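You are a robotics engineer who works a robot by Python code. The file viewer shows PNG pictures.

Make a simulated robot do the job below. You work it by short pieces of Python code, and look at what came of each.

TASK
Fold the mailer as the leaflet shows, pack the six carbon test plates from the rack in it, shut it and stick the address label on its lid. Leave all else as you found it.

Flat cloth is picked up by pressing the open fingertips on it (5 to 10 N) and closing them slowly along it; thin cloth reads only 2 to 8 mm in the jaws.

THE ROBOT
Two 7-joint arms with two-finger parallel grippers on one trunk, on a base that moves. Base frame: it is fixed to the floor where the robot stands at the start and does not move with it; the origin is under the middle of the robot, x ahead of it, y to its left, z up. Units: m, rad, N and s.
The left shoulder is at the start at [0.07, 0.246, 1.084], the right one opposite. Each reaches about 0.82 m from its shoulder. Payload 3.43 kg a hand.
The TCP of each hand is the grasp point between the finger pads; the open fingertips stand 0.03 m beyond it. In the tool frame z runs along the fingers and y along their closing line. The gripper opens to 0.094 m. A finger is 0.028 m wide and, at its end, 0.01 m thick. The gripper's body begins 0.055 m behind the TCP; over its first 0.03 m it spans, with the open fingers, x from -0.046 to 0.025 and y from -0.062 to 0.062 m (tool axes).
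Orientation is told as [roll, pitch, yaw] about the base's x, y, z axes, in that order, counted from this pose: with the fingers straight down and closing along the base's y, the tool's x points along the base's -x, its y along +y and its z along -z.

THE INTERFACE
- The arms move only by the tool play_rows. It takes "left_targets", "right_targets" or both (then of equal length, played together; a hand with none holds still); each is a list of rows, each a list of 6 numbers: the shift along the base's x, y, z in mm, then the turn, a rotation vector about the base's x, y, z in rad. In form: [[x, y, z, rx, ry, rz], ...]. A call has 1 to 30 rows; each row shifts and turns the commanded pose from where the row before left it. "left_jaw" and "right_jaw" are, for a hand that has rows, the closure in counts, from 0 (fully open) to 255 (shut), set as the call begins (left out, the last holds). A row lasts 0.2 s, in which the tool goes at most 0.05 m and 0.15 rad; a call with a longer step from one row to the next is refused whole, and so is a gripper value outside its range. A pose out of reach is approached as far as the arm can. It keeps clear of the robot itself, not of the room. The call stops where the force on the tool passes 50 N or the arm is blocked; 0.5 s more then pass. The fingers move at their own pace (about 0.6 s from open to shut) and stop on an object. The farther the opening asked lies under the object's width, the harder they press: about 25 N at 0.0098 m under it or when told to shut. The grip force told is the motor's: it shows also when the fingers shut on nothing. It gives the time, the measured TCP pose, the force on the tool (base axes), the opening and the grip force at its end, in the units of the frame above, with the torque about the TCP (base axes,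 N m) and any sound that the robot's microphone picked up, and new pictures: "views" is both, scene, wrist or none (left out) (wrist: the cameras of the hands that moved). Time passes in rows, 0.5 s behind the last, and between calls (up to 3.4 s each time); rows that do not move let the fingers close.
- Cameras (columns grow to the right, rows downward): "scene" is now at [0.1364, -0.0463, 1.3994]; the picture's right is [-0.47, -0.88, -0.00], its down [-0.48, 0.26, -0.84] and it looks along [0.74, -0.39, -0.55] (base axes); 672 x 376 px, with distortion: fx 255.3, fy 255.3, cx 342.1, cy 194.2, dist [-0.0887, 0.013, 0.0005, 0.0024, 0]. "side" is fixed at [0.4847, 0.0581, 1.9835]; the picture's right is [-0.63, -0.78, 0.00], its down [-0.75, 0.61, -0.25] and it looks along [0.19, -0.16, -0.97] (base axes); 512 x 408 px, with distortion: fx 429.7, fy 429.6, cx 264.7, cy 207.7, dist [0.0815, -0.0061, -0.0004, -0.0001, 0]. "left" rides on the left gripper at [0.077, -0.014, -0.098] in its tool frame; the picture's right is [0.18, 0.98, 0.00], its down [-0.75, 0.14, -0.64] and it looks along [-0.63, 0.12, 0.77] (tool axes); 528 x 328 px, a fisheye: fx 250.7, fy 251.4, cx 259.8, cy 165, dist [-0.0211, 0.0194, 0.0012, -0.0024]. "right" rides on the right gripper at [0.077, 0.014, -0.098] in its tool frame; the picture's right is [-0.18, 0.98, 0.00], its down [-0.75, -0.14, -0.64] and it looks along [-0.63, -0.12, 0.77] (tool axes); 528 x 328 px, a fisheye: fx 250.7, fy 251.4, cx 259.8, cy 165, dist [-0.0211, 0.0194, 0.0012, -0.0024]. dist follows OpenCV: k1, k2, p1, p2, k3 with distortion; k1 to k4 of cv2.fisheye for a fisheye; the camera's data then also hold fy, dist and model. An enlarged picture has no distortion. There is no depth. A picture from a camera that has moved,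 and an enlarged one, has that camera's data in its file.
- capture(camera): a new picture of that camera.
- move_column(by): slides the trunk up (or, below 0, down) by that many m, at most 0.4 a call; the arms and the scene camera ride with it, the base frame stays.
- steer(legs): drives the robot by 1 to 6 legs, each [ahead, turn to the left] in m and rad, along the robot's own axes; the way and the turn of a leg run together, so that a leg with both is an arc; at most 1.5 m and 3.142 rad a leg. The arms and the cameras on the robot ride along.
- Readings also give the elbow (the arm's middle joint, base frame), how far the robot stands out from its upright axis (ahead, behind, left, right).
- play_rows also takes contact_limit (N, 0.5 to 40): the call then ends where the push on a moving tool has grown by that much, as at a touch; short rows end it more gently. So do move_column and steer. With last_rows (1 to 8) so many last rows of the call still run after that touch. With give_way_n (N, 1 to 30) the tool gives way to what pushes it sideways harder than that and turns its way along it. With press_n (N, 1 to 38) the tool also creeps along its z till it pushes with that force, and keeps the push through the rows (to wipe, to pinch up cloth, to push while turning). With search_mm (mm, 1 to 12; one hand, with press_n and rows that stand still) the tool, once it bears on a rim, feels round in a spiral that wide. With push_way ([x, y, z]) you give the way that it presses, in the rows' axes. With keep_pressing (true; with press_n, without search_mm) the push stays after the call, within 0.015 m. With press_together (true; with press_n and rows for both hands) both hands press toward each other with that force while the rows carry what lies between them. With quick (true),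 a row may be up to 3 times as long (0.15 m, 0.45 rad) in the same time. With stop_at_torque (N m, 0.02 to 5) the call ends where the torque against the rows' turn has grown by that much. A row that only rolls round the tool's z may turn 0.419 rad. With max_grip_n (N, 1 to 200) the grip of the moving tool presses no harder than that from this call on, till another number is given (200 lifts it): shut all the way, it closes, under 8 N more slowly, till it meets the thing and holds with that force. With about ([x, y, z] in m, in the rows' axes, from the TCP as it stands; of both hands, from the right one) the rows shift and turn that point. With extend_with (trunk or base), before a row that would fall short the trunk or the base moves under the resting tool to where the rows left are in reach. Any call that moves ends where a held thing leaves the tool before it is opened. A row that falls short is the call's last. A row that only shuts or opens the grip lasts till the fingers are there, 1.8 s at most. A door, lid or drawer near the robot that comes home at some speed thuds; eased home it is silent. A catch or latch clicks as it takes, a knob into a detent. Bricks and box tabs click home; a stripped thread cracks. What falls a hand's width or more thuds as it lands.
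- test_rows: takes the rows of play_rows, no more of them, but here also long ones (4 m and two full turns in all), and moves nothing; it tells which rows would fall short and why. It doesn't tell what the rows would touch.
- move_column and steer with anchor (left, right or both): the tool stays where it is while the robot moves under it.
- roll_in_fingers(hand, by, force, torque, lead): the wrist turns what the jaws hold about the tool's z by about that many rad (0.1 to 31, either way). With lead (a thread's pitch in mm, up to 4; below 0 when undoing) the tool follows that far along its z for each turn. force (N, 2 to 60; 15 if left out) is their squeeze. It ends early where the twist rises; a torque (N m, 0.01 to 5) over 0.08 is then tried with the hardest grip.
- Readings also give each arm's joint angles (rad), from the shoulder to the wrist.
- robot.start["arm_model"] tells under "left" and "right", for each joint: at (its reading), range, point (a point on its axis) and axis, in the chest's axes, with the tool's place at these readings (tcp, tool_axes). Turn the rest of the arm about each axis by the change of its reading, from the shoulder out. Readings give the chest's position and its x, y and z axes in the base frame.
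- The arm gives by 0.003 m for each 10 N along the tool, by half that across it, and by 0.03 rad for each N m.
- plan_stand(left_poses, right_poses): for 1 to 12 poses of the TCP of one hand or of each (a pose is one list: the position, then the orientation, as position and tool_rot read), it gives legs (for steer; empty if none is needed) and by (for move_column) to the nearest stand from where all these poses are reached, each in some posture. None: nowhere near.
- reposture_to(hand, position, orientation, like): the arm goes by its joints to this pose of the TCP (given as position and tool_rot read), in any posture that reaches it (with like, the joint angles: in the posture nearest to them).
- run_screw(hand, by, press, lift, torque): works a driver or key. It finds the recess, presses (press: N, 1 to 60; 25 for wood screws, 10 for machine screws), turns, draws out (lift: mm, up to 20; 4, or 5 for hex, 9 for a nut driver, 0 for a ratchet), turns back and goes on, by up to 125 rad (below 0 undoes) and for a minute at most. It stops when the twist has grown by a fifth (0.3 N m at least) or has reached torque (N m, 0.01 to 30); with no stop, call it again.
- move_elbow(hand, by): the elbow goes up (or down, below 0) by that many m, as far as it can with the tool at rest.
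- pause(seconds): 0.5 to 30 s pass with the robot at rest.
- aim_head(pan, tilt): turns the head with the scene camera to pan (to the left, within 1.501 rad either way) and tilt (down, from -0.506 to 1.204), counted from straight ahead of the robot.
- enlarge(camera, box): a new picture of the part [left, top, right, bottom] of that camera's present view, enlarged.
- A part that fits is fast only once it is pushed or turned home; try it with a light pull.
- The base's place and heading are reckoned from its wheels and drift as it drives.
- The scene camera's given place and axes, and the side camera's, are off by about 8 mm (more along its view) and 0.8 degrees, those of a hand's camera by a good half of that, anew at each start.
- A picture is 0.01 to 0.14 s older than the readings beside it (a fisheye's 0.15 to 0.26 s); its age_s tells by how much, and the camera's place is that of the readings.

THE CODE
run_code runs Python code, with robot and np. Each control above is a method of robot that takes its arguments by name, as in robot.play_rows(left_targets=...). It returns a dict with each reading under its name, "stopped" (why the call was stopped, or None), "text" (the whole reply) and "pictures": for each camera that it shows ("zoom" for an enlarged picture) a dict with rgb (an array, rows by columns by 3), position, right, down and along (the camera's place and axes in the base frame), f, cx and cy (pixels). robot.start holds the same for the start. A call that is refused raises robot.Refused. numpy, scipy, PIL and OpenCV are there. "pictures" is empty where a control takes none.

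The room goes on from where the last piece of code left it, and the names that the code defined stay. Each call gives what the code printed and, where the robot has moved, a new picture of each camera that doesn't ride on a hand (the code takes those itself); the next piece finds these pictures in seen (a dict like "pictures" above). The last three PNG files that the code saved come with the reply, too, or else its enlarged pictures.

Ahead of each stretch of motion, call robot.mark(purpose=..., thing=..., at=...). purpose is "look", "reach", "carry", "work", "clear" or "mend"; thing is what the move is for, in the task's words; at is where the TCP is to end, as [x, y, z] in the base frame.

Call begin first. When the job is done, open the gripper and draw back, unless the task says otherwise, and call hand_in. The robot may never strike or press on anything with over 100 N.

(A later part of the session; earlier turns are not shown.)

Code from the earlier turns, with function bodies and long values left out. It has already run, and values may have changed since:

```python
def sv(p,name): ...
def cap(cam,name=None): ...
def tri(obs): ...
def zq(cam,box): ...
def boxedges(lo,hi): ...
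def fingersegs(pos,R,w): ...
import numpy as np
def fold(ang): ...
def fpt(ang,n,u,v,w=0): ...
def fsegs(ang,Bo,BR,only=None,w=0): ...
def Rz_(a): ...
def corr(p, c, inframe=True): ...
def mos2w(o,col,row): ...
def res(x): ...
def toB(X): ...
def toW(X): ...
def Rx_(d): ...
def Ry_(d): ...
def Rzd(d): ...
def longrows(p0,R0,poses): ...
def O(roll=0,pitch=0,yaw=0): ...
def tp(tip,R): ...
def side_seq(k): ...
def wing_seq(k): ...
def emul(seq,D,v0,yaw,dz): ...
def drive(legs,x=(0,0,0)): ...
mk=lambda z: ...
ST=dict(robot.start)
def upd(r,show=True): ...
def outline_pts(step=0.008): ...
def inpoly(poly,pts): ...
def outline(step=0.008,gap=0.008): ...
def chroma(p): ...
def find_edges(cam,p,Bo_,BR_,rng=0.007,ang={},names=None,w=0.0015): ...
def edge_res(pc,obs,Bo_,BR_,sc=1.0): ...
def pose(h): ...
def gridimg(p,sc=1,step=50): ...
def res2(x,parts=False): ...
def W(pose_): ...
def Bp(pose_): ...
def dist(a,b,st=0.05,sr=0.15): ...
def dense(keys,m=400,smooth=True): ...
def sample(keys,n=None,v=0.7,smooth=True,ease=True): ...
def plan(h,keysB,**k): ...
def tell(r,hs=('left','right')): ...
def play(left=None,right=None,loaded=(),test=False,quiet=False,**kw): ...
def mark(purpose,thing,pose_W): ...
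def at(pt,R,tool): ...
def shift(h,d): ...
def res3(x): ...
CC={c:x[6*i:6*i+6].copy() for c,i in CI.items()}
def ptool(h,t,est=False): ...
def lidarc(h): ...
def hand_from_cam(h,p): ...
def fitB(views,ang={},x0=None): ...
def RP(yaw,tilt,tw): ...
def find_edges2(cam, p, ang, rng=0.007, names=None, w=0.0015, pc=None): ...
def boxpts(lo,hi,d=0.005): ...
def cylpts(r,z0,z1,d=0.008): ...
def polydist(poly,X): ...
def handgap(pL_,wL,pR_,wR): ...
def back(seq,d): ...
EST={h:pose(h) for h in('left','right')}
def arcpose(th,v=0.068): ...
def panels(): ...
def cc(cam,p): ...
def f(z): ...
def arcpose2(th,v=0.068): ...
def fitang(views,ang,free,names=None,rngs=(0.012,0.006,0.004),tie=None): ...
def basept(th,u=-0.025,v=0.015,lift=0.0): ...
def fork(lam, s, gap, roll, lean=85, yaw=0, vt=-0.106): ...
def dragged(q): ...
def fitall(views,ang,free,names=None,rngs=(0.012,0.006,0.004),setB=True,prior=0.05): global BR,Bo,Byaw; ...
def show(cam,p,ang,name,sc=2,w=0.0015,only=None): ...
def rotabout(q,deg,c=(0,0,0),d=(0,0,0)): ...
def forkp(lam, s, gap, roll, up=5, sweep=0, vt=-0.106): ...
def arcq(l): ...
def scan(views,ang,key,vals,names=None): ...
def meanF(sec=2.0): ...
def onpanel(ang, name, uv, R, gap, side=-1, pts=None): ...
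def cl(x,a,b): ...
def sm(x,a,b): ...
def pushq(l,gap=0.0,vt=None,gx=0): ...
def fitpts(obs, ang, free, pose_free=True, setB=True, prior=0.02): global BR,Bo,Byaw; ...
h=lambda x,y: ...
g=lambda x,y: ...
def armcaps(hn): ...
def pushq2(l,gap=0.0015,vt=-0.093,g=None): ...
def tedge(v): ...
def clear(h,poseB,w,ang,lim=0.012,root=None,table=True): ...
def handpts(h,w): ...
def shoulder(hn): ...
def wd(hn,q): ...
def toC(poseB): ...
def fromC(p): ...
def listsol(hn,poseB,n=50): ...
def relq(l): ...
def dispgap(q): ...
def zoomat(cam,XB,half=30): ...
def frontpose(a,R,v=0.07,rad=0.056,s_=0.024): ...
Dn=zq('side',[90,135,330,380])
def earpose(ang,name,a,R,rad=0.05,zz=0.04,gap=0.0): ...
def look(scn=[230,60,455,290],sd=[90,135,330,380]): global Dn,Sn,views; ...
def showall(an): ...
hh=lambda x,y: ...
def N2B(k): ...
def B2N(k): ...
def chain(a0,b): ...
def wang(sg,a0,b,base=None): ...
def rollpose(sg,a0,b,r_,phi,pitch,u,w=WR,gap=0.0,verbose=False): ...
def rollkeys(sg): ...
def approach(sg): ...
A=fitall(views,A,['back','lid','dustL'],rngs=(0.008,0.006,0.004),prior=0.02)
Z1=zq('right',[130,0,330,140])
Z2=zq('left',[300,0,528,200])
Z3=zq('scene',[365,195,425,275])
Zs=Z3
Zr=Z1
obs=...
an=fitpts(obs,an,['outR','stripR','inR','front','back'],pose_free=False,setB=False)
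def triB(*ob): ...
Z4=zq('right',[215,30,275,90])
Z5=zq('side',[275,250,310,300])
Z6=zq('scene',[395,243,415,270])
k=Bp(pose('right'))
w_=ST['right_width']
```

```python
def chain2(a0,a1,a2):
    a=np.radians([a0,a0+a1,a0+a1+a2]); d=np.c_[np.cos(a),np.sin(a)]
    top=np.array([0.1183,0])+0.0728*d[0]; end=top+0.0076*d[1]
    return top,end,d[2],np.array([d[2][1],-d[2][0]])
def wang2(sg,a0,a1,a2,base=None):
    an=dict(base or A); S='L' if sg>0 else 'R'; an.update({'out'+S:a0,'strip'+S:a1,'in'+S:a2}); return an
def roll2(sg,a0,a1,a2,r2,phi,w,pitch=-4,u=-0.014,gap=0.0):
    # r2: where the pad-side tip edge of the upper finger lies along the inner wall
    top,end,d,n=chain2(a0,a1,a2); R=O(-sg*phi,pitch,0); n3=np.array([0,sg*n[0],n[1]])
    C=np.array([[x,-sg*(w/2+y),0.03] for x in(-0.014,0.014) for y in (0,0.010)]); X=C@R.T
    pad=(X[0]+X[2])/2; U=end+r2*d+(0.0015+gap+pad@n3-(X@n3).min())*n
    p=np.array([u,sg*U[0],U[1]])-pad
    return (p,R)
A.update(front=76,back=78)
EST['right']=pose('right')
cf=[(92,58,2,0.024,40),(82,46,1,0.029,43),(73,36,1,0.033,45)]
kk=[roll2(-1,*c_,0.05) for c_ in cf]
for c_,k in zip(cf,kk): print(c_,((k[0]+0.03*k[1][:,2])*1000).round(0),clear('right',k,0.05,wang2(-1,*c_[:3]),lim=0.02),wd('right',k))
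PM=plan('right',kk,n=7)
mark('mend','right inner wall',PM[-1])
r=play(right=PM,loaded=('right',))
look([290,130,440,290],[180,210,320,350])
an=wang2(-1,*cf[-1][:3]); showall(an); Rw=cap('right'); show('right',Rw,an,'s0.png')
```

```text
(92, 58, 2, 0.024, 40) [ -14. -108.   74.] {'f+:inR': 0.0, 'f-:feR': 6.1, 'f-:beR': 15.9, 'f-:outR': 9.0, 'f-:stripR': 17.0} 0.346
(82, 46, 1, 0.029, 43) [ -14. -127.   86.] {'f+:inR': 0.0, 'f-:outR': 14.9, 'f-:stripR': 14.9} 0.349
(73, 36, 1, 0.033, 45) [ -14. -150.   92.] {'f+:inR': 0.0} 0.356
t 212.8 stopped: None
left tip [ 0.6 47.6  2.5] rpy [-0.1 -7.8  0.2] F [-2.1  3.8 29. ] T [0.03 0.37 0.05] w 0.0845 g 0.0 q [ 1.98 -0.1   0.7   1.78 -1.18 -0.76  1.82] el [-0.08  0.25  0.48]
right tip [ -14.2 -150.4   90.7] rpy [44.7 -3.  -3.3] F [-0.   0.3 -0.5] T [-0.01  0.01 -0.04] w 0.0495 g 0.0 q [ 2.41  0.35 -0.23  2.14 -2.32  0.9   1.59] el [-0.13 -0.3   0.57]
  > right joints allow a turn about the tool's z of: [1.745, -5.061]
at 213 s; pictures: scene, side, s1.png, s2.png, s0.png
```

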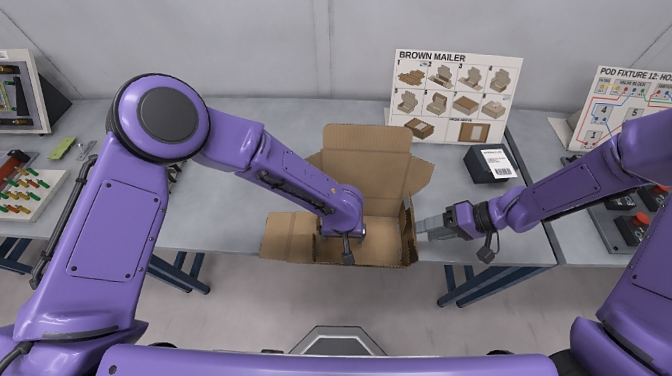

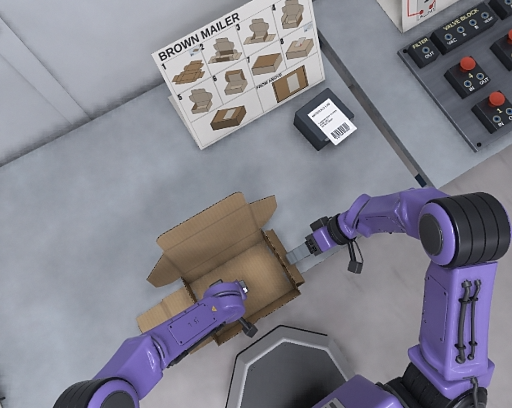

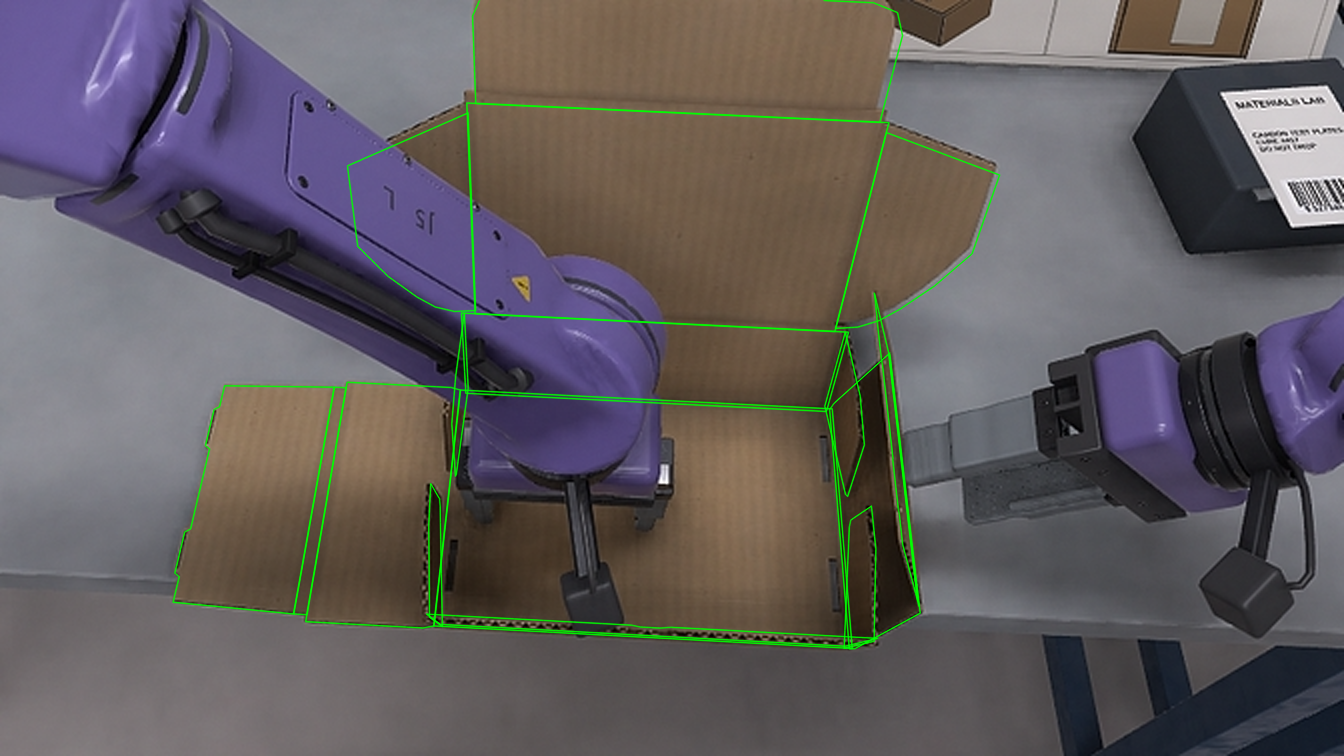

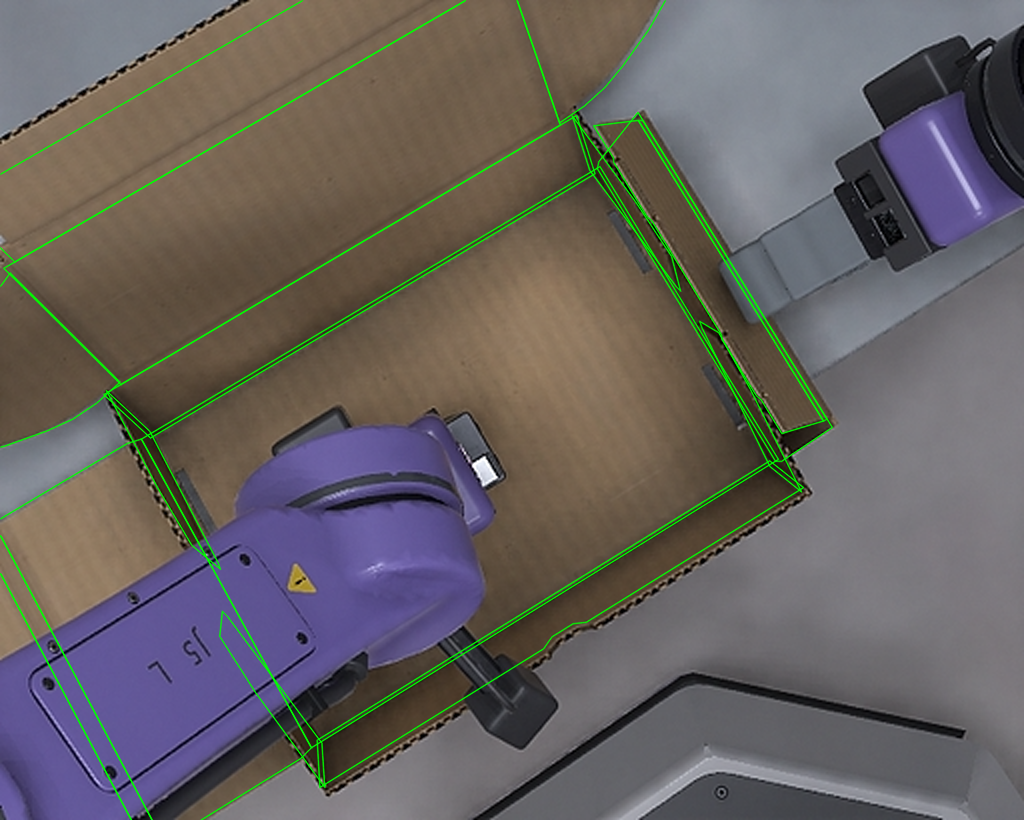

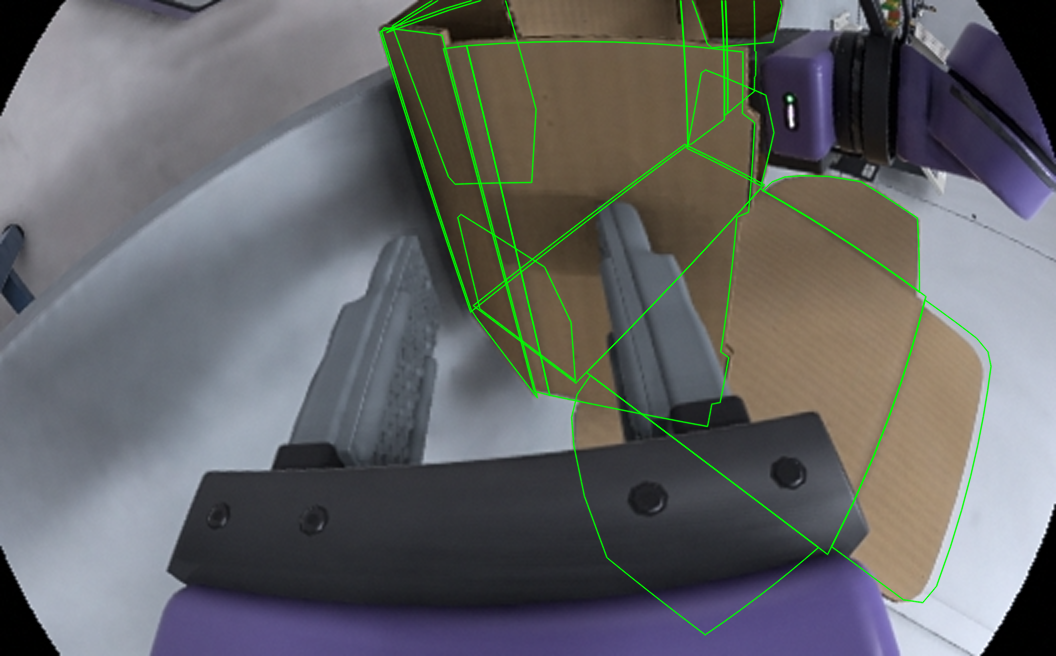

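```python
A.update(front=74,back=76)
W2=0.068
cf=[(77,44,1,0.042,45),(80,54,1,0.042,46),(82,68,1,0.042,45),(82,84,2,0.042,42)]
kk=[roll2(-1,*c_,W2) for c_ in cf]
for c_,k in zip(cf,kk): print(c_,((k[0]+0.03*k[1][:,2])*1000).round(0),clear('right',k,W2,wang2(-1,*c_[:3]),lim=0.02),wd('right',k),handgap(Bp(pose('left')),0.085,k,W2))
PM=plan('right',kk,n=9)
mark('work','right inner wall',PM[-1])
r=play(right=PM,loaded=('right',),right_jaw=69,contact_limit=8)
look([290,130,440,290],[180,210,320,350])
an=wang2(-1,*cf[-1][:3]); showall(an); Zr=zq('right',[110,0,390,240]); show('right',Zr,an,'s0.png')
```

```text
(77, 44, 1, 0.042, 45) [ -14. -137.   92.] {'f+:inR': 0.0} 0.353 95
(80, 54, 1, 0.042, 46) [ -14. -121.   84.] {'f+:inR': 0.0, 'f-:outR': 13.8, 'f-:stripR': 16.9} 0.354 80
(82, 68, 1, 0.042, 45) [ -14. -110.   74.] {'f+:inR': 0.0, 'f-:feR': 13.0, 'f-:beR': 19.8, 'f-:outR': 6.8, 'f-:stripR': 18.1} 0.354 68
(82, 84, 2, 0.042, 42) [ -14. -106.   62.] {'f+:inR': 0.0, 'f-:feR': 9.8, 'f-:beR': 15.5, 'f-:outR': 5.0} 0.353 61
t 215.7 stopped: None
left tip [ 0.7 47.5  2.5] rpy [-0.1 -8.   0.2] F [-1.2  2.1 29.6] T [0.08 0.33 0.03] w 0.0845 g 0.0 q [ 1.98 -0.1   0.7   1.77 -1.19 -0.75  1.82] el [-0.08  0.25  0.48]
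right tip [ -14.8 -104.6   62.4] rpy [42.6 -3.3 -3.2] F [-1.2  0.7  5.3] T [0.25 0.08 0.04] w 0.0696 g 2.1 q [ 2.31  0.32 -0.08  2.14 -2.11  0.73  1.56] el [-0.11 -0.29  0.55]
  > right joints allow a turn about the tool's z of: [1.745, -5.236]
at 216 s; pictures: scene, side, s1.png, s2.png, s0.png
```

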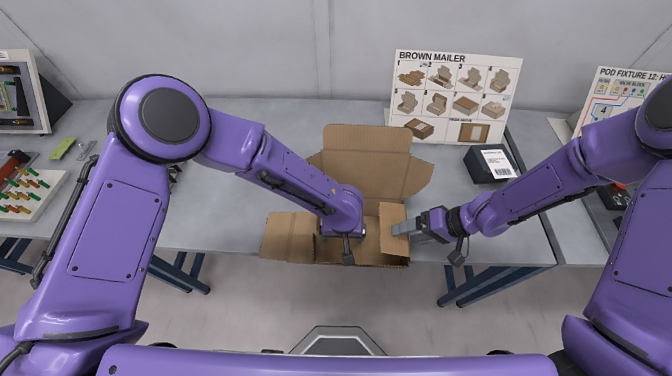

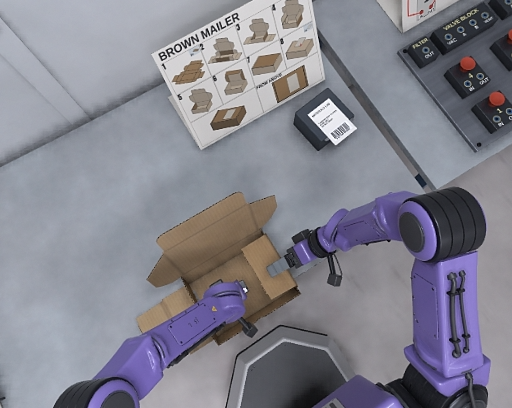

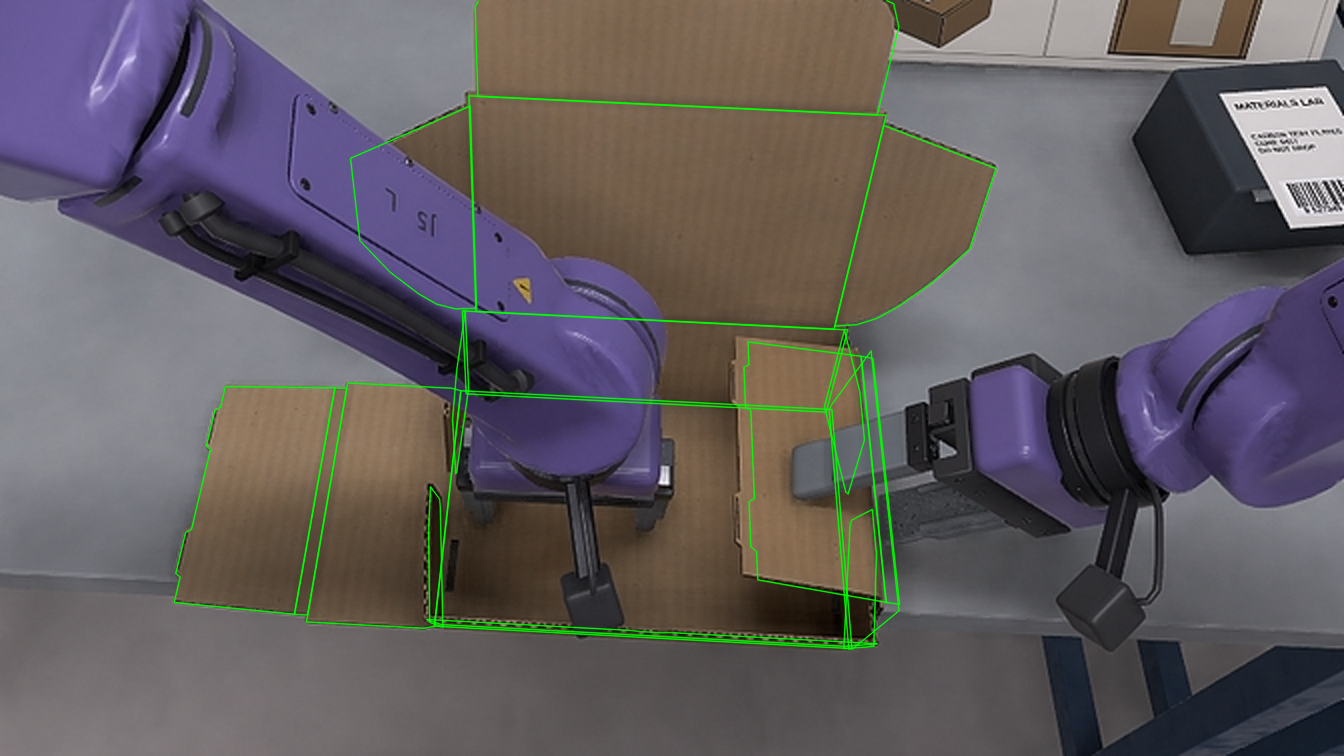

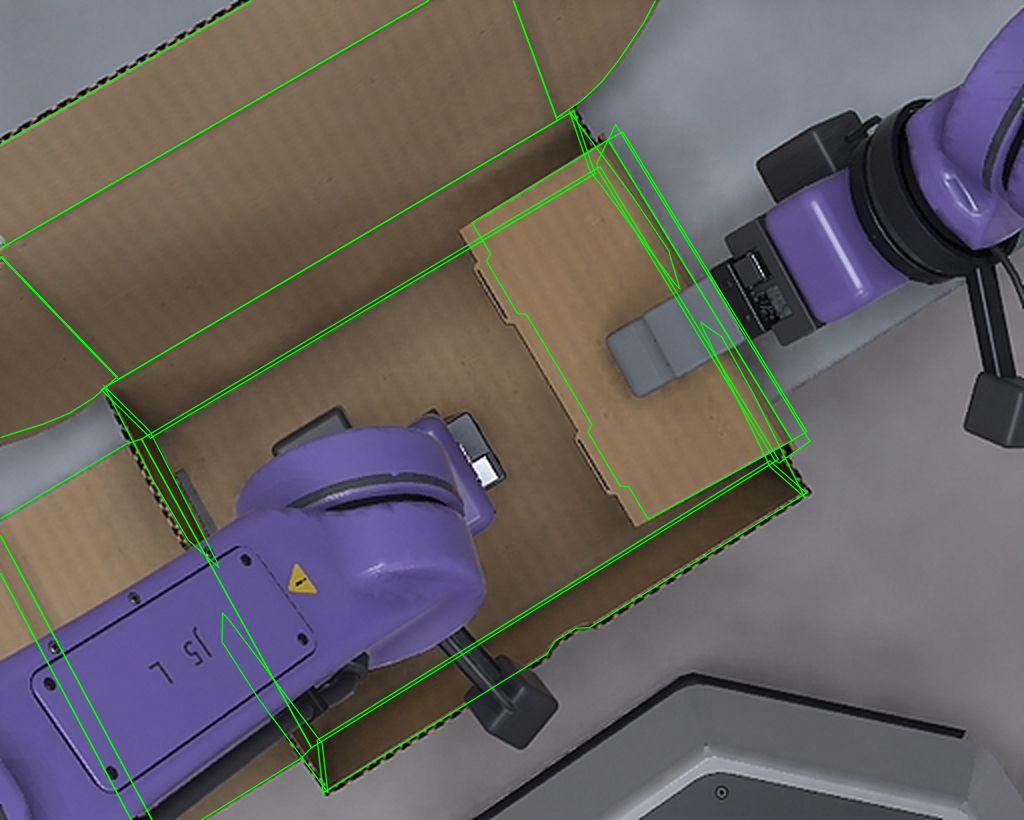

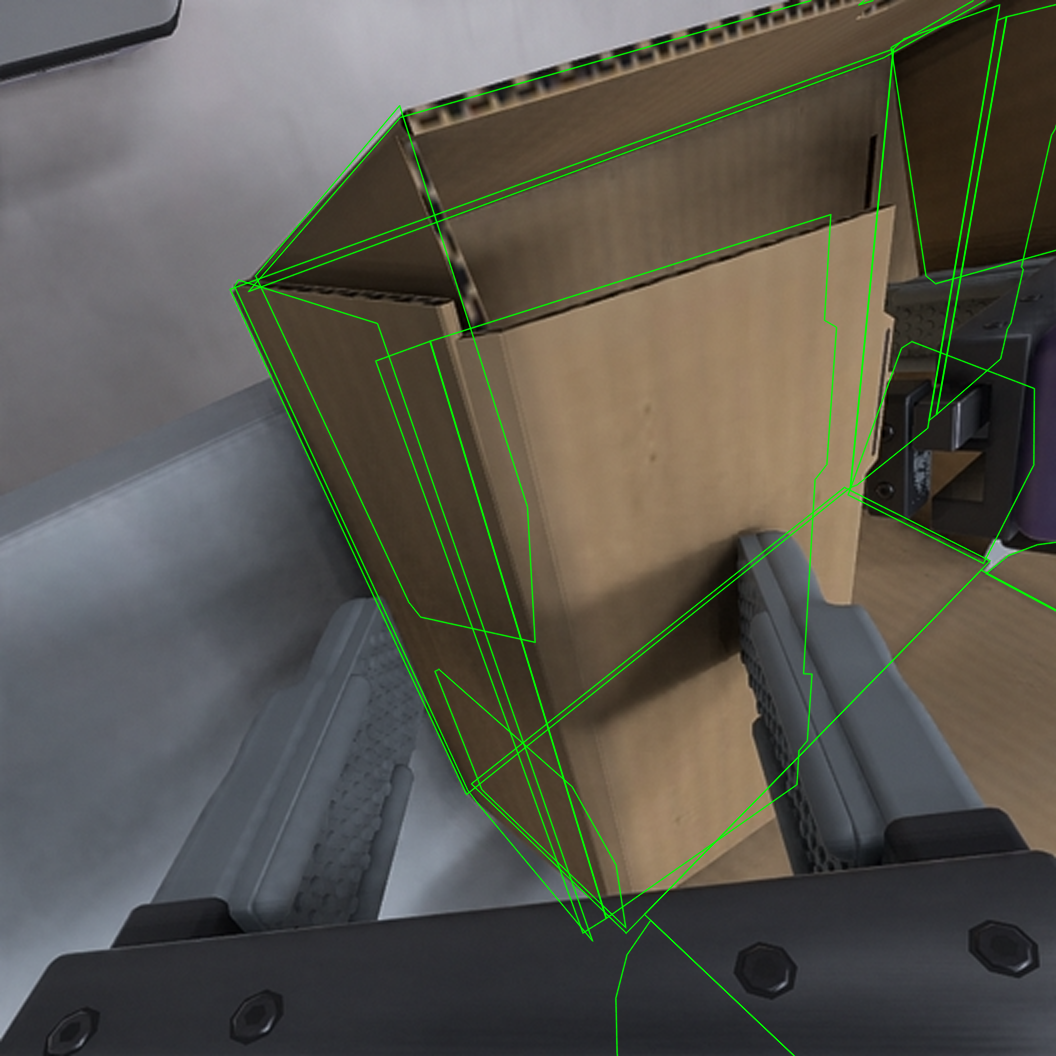

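```python
Za=zq('side',[180,265,250,350]); Zb=zq('scene',[300,200,345,272]); Lw=cap('left')
an=wang2(-1,89.5,55,25); an.update(feR=95,beR=95)
show('side',Za,an,'s0.png'); show('scene',Zb,an,'s1.png'); show('left',Lw,an,'s2.png')
```

```text
at 216 s; pictures: s0.png, s1.png, s2.png
```

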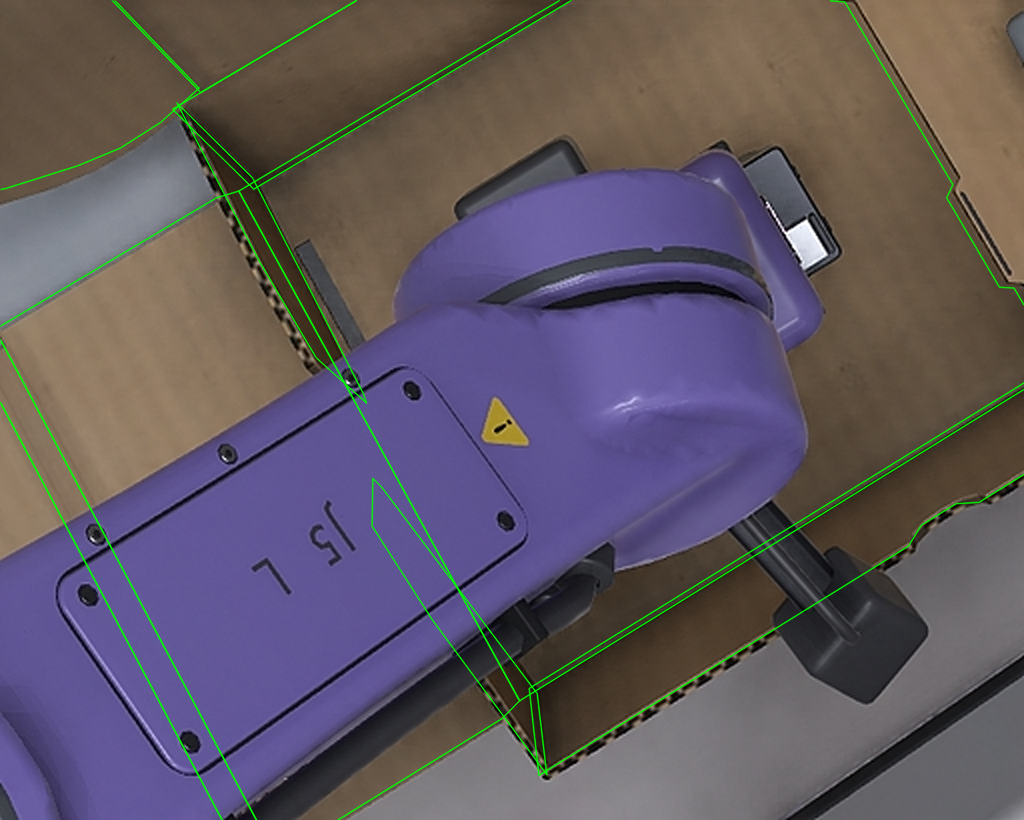

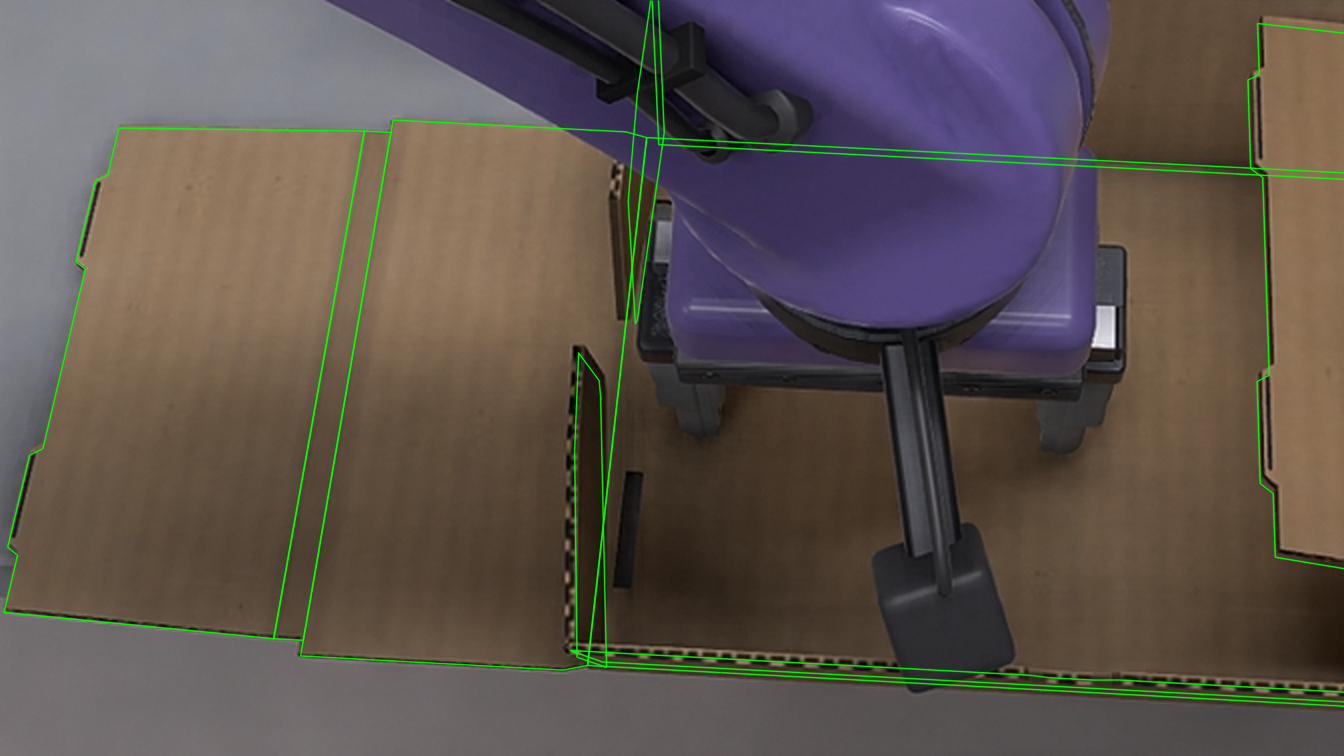

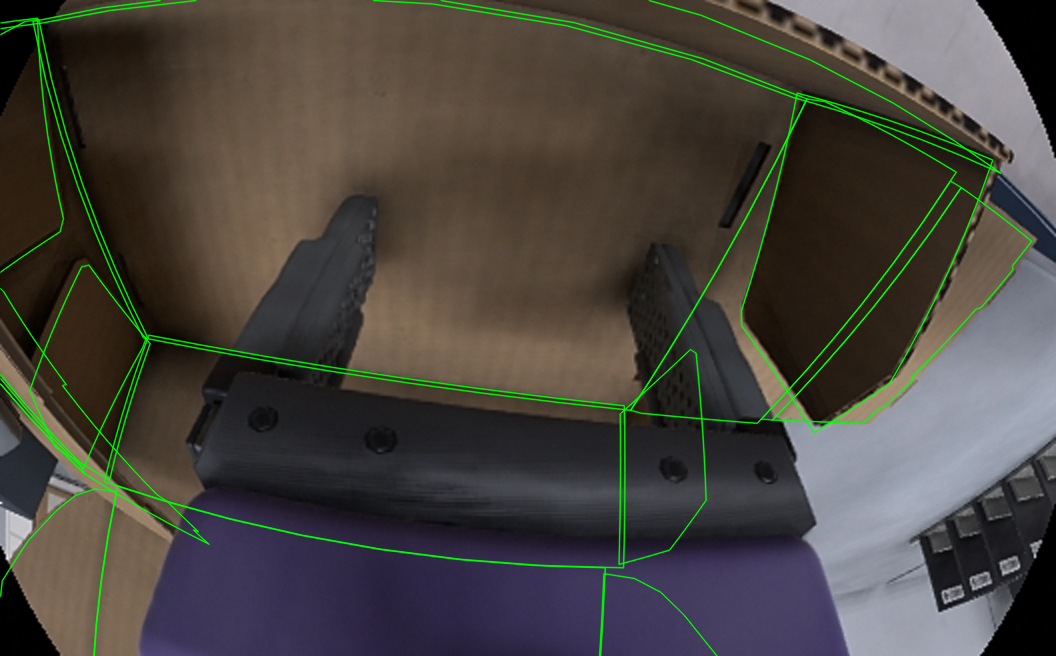

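```python
A.update(front=74,back=76,feL=84,beL=88,feR=94,beR=94); A=wang2(-1,89.5,55,25)
m=pose('left'); EST['left']=(m[0]+np.array([0,0,-0.010]),m[1])
kL=[tp((0.0,0.046,0.035),O(0,-7,-8)),tp((0.0,0.05,0.085),O(0,-4,-35)),tp((-0.001,0.082,0.103),O(0,-1,-68)),tp((-0.0013,0.113,0.097),O(0,0,-88)),tp((-0.0013,0.118,0.084),O(0,0,-90))]
PL=plan('left',kL,n=15)
for q in PL:
    k=Bp(q); print(((k[0]+0.03*k[1][:,2])*1000).round(0),clear('left',k,0.088,A,lim=0.014),wd('left',k),handgap(k,0.088,Bp(pose('right')),0.069))
Au=dict(A); Au.update(front=88,back=88)
print(clear('left',tp((0,0.118,0.070),O(0,0,-90)),0.064,Au,lim=0.02))
play(left=PL,test=True)
```

```text
[ 0. 47. 10.] {'f+:table': 10.0, 'f+:base': 7.0, 'f+:feL': 13.6, 'f+:beL': 10.1, 'f-:table': 9.5, 'f-:base': 6.5} 0.441 58
[-0. 46. 35.] {'f+:beL': 12.4} 0.434 58
[-0. 46. 53.] {} 0.431 57
[-0. 47. 67.] {} 0.429 59
[-0. 48. 78.] {} 0.428 61
[-0. 50. 85.] {} 0.428 66
[ 0. 53. 91.] {} 0.427 73
[-0. 59. 96.] {} 0.425 83
[ -0.  66. 100.] {} 0.422 95
[ -1.  74. 102.] {} 0.419 109
[ -1.  83. 103.] {} 0.417 123
[ -1.  92. 102.] {} 0.413 138
[ -1. 103. 100.] {} 0.409 154
[ -1. 112.  97.] {} 0.406 163
[ -1. 118.  84.] {'f+:beL': 5.0, 'f-:feL': 4.1} 0.406 162
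{'f+:beL': -0.7, 'f-:feL': -0.9, 'body:dustL': 15.9}
15 rows: every row is in reach
at 216 s; pictures: scene, side
```

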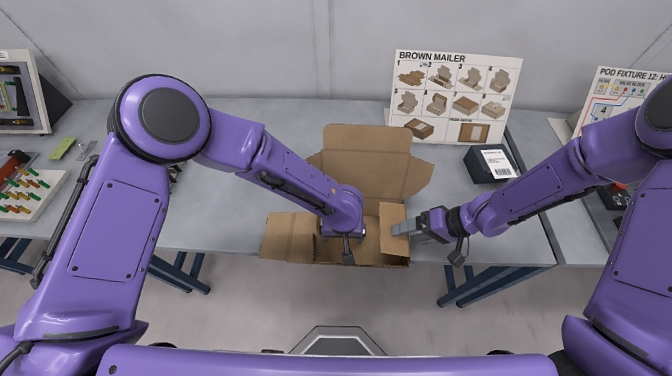

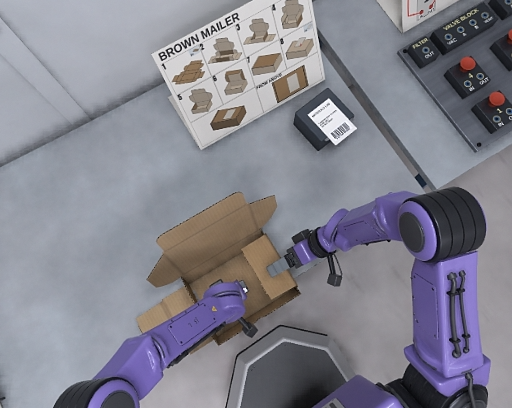

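```python
mark('reach','left ears (to draw front and back wall upright)',PL[-1])
r=play(left=PL,left_jaw=15)
look([270,150,440,290],[150,220,320,370])
showall(A); Lw=cap('left'); show('left',Lw,A,'s0.png')
print(clear('left',Bp(pose('left')),ST['left_width'],A))
```

```text
left err mm [-0.2  0.9 -2.4] [ 0.11 -0.11 -0.19]
t 219.2 stopped: None
left tip [ -1.4 119.   81.6] rpy [  0.1   0.1 -90.2] F [ 0.2  0.7 -0.2] T [ 0.03 -0.02  0.01] w 0.0884 g 0.0 q [ 1.9   0.43  1.    1.94 -1.07 -1.26  0.13] el [-0.09  0.4   0.46]
right tip [ -10.9 -105.3   60.5] rpy [42.2 -3.1 -3. ] F [-0.  -0.4  2.5] T [ 0.08  0.05 -0.02] w 0.0691 g 1.3 q [ 2.31  0.32 -0.08  2.14 -2.11  0.72  1.56] el [-0.11 -0.28  0.54]
  > left joints allow a turn about the tool's z of: [3.316, -3.84]
{'f+:beL': 2.6, 'f-:feL': 1.6}
at 219 s; pictures: scene, side, s1.png, s2.png, s0.png
```

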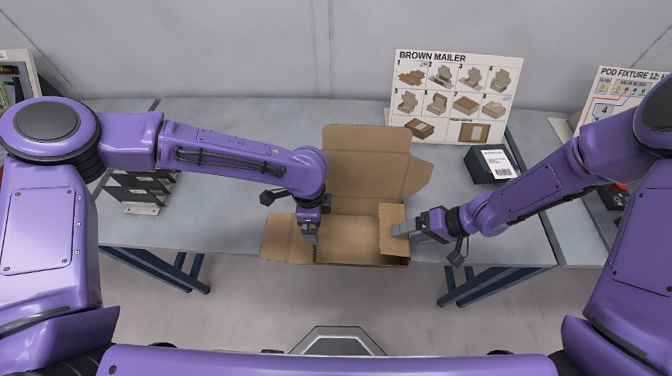

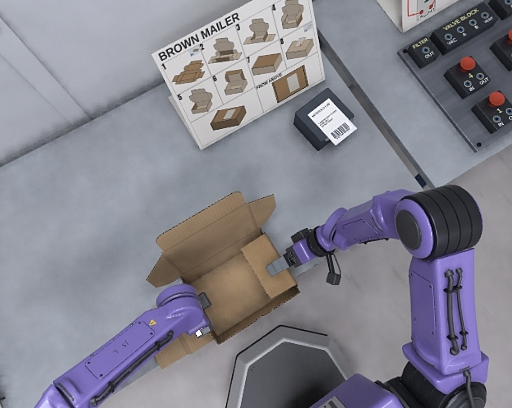

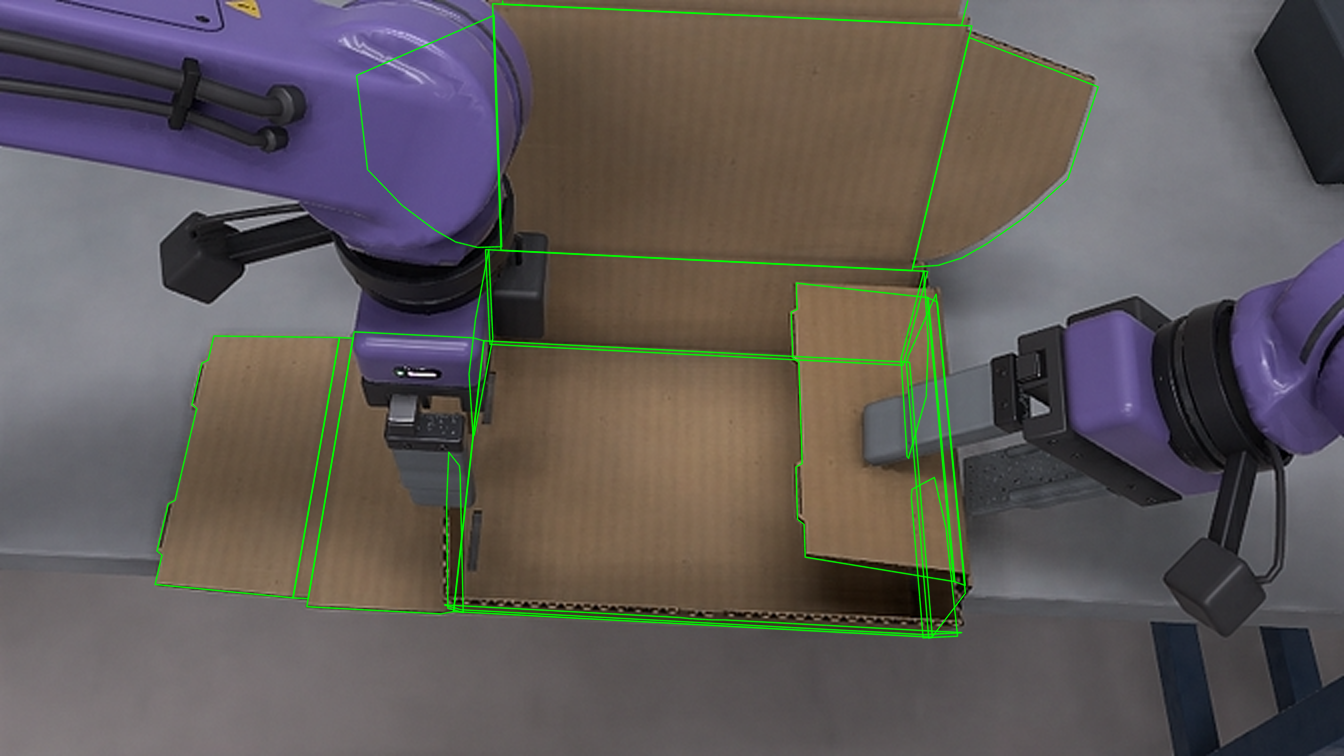

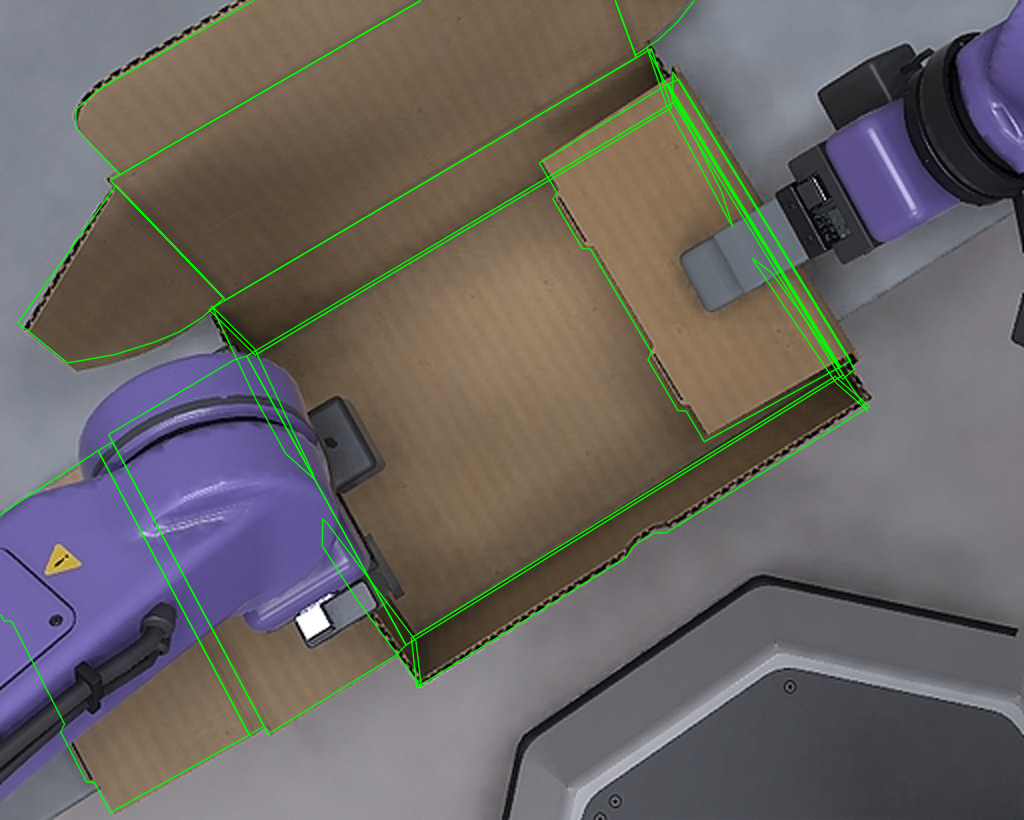

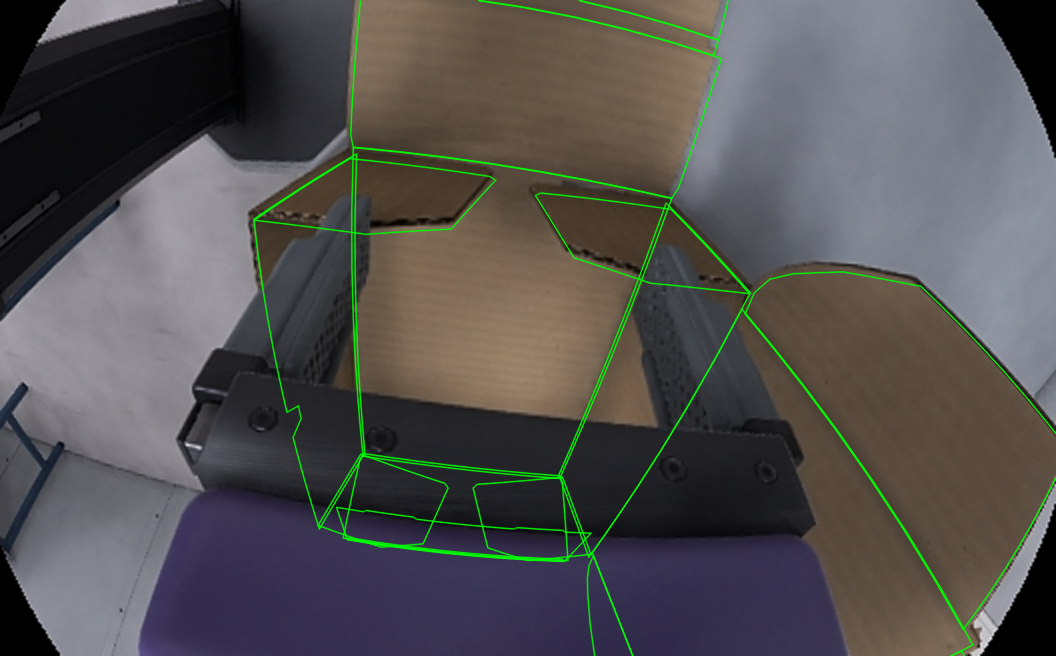

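```python
EST['left']=pose('left')
P1=plan('left',[tp((-0.0008,0.118,0.0725),O(0,0,-90))],n=4,ease=False)
mark('work','front and back wall (draw upright by the left ears)',W(tp((0,0.117,0.070),O(0,0,-90))))
r=play(left=P1,loaded=('left',),contact_limit=14)
```

```text
t 220.3 stopped: None
left tip [ -0.5 117.3  77.4] rpy [  0.2   0.1 -90.1] F [0.1 0.4 7. ] T [ 0.04  0.07 -0.02] w 0.0878 g 0.2 q [ 1.89  0.41  0.99  1.93 -1.08 -1.25  0.13] el [-0.09  0.4   0.45]
right tip [ -10.9 -105.2   60.4] rpy [42.2 -3.1 -3. ] F [ 1.2 -0.   2.9] T [ 0.13  0.01 -0.07] w 0.069 g 1.1 q [ 2.3   0.32 -0.08  2.14 -2.11  0.72  1.56] el [-0.11 -0.28  0.54]
  > left joints allow a turn about the tool's z of: [3.316, -3.84]
at 220 s; pictures: scene, side
```

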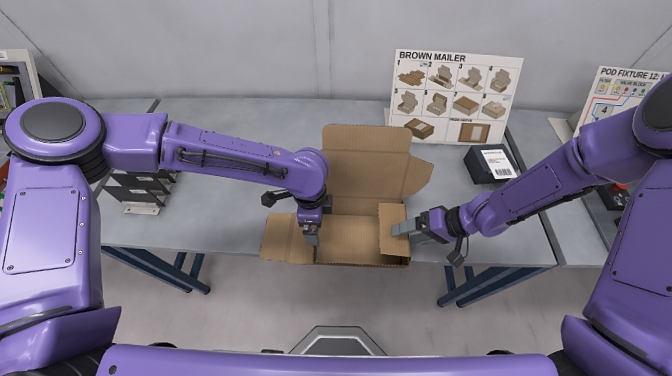

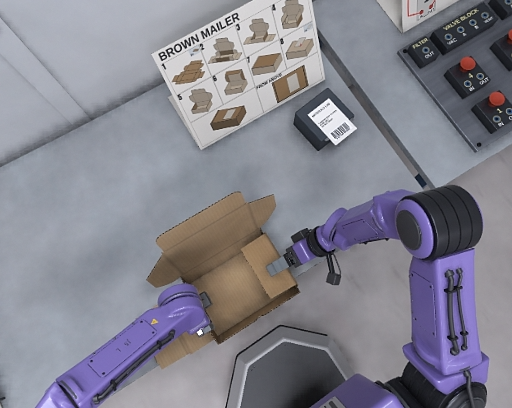

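```python
e0=EST['left']
P2=[(e0[0]+np.array([0,0,-dz]),e0[1]) for dz in (0.003,0.0045,0.005,0.005,0.005)]
r=play(left=P2,loaded=('left',),left_jaw=80,max_grip_n=6)
look([270,150,440,290],[150,220,320,370])
an=dict(A); an.update(front=87,back=87)
showall(an); Lw=cap('left'); show('left',Lw,an,'s0.png')
```

```text
t 221.5 stopped: None
left tip [  0.4 117.3  72. ] rpy [  0.3  -0.2 -90. ] F [-0.7  0.   9.8] T [ 0.01  0.01 -0.02] w 0.0671 g 0.1 q [ 1.88  0.41  0.98  1.92 -1.1  -1.23  0.12] el [-0.09  0.4   0.46]
right tip [ -12.3 -104.7   60. ] rpy [42.1 -3.2 -2.9] F [ 0.9 -0.3  1.4] T [ 0.12  0.04 -0.01] w 0.0686 g 0.4 q [ 2.3   0.32 -0.08  2.14 -2.11  0.72  1.56] el [-0.11 -0.28  0.55]
  > left joints allow a turn about the tool's z of: [3.316, -3.84]
at 221 s; pictures: scene, side, s1.png, s2.png, s0.png
```

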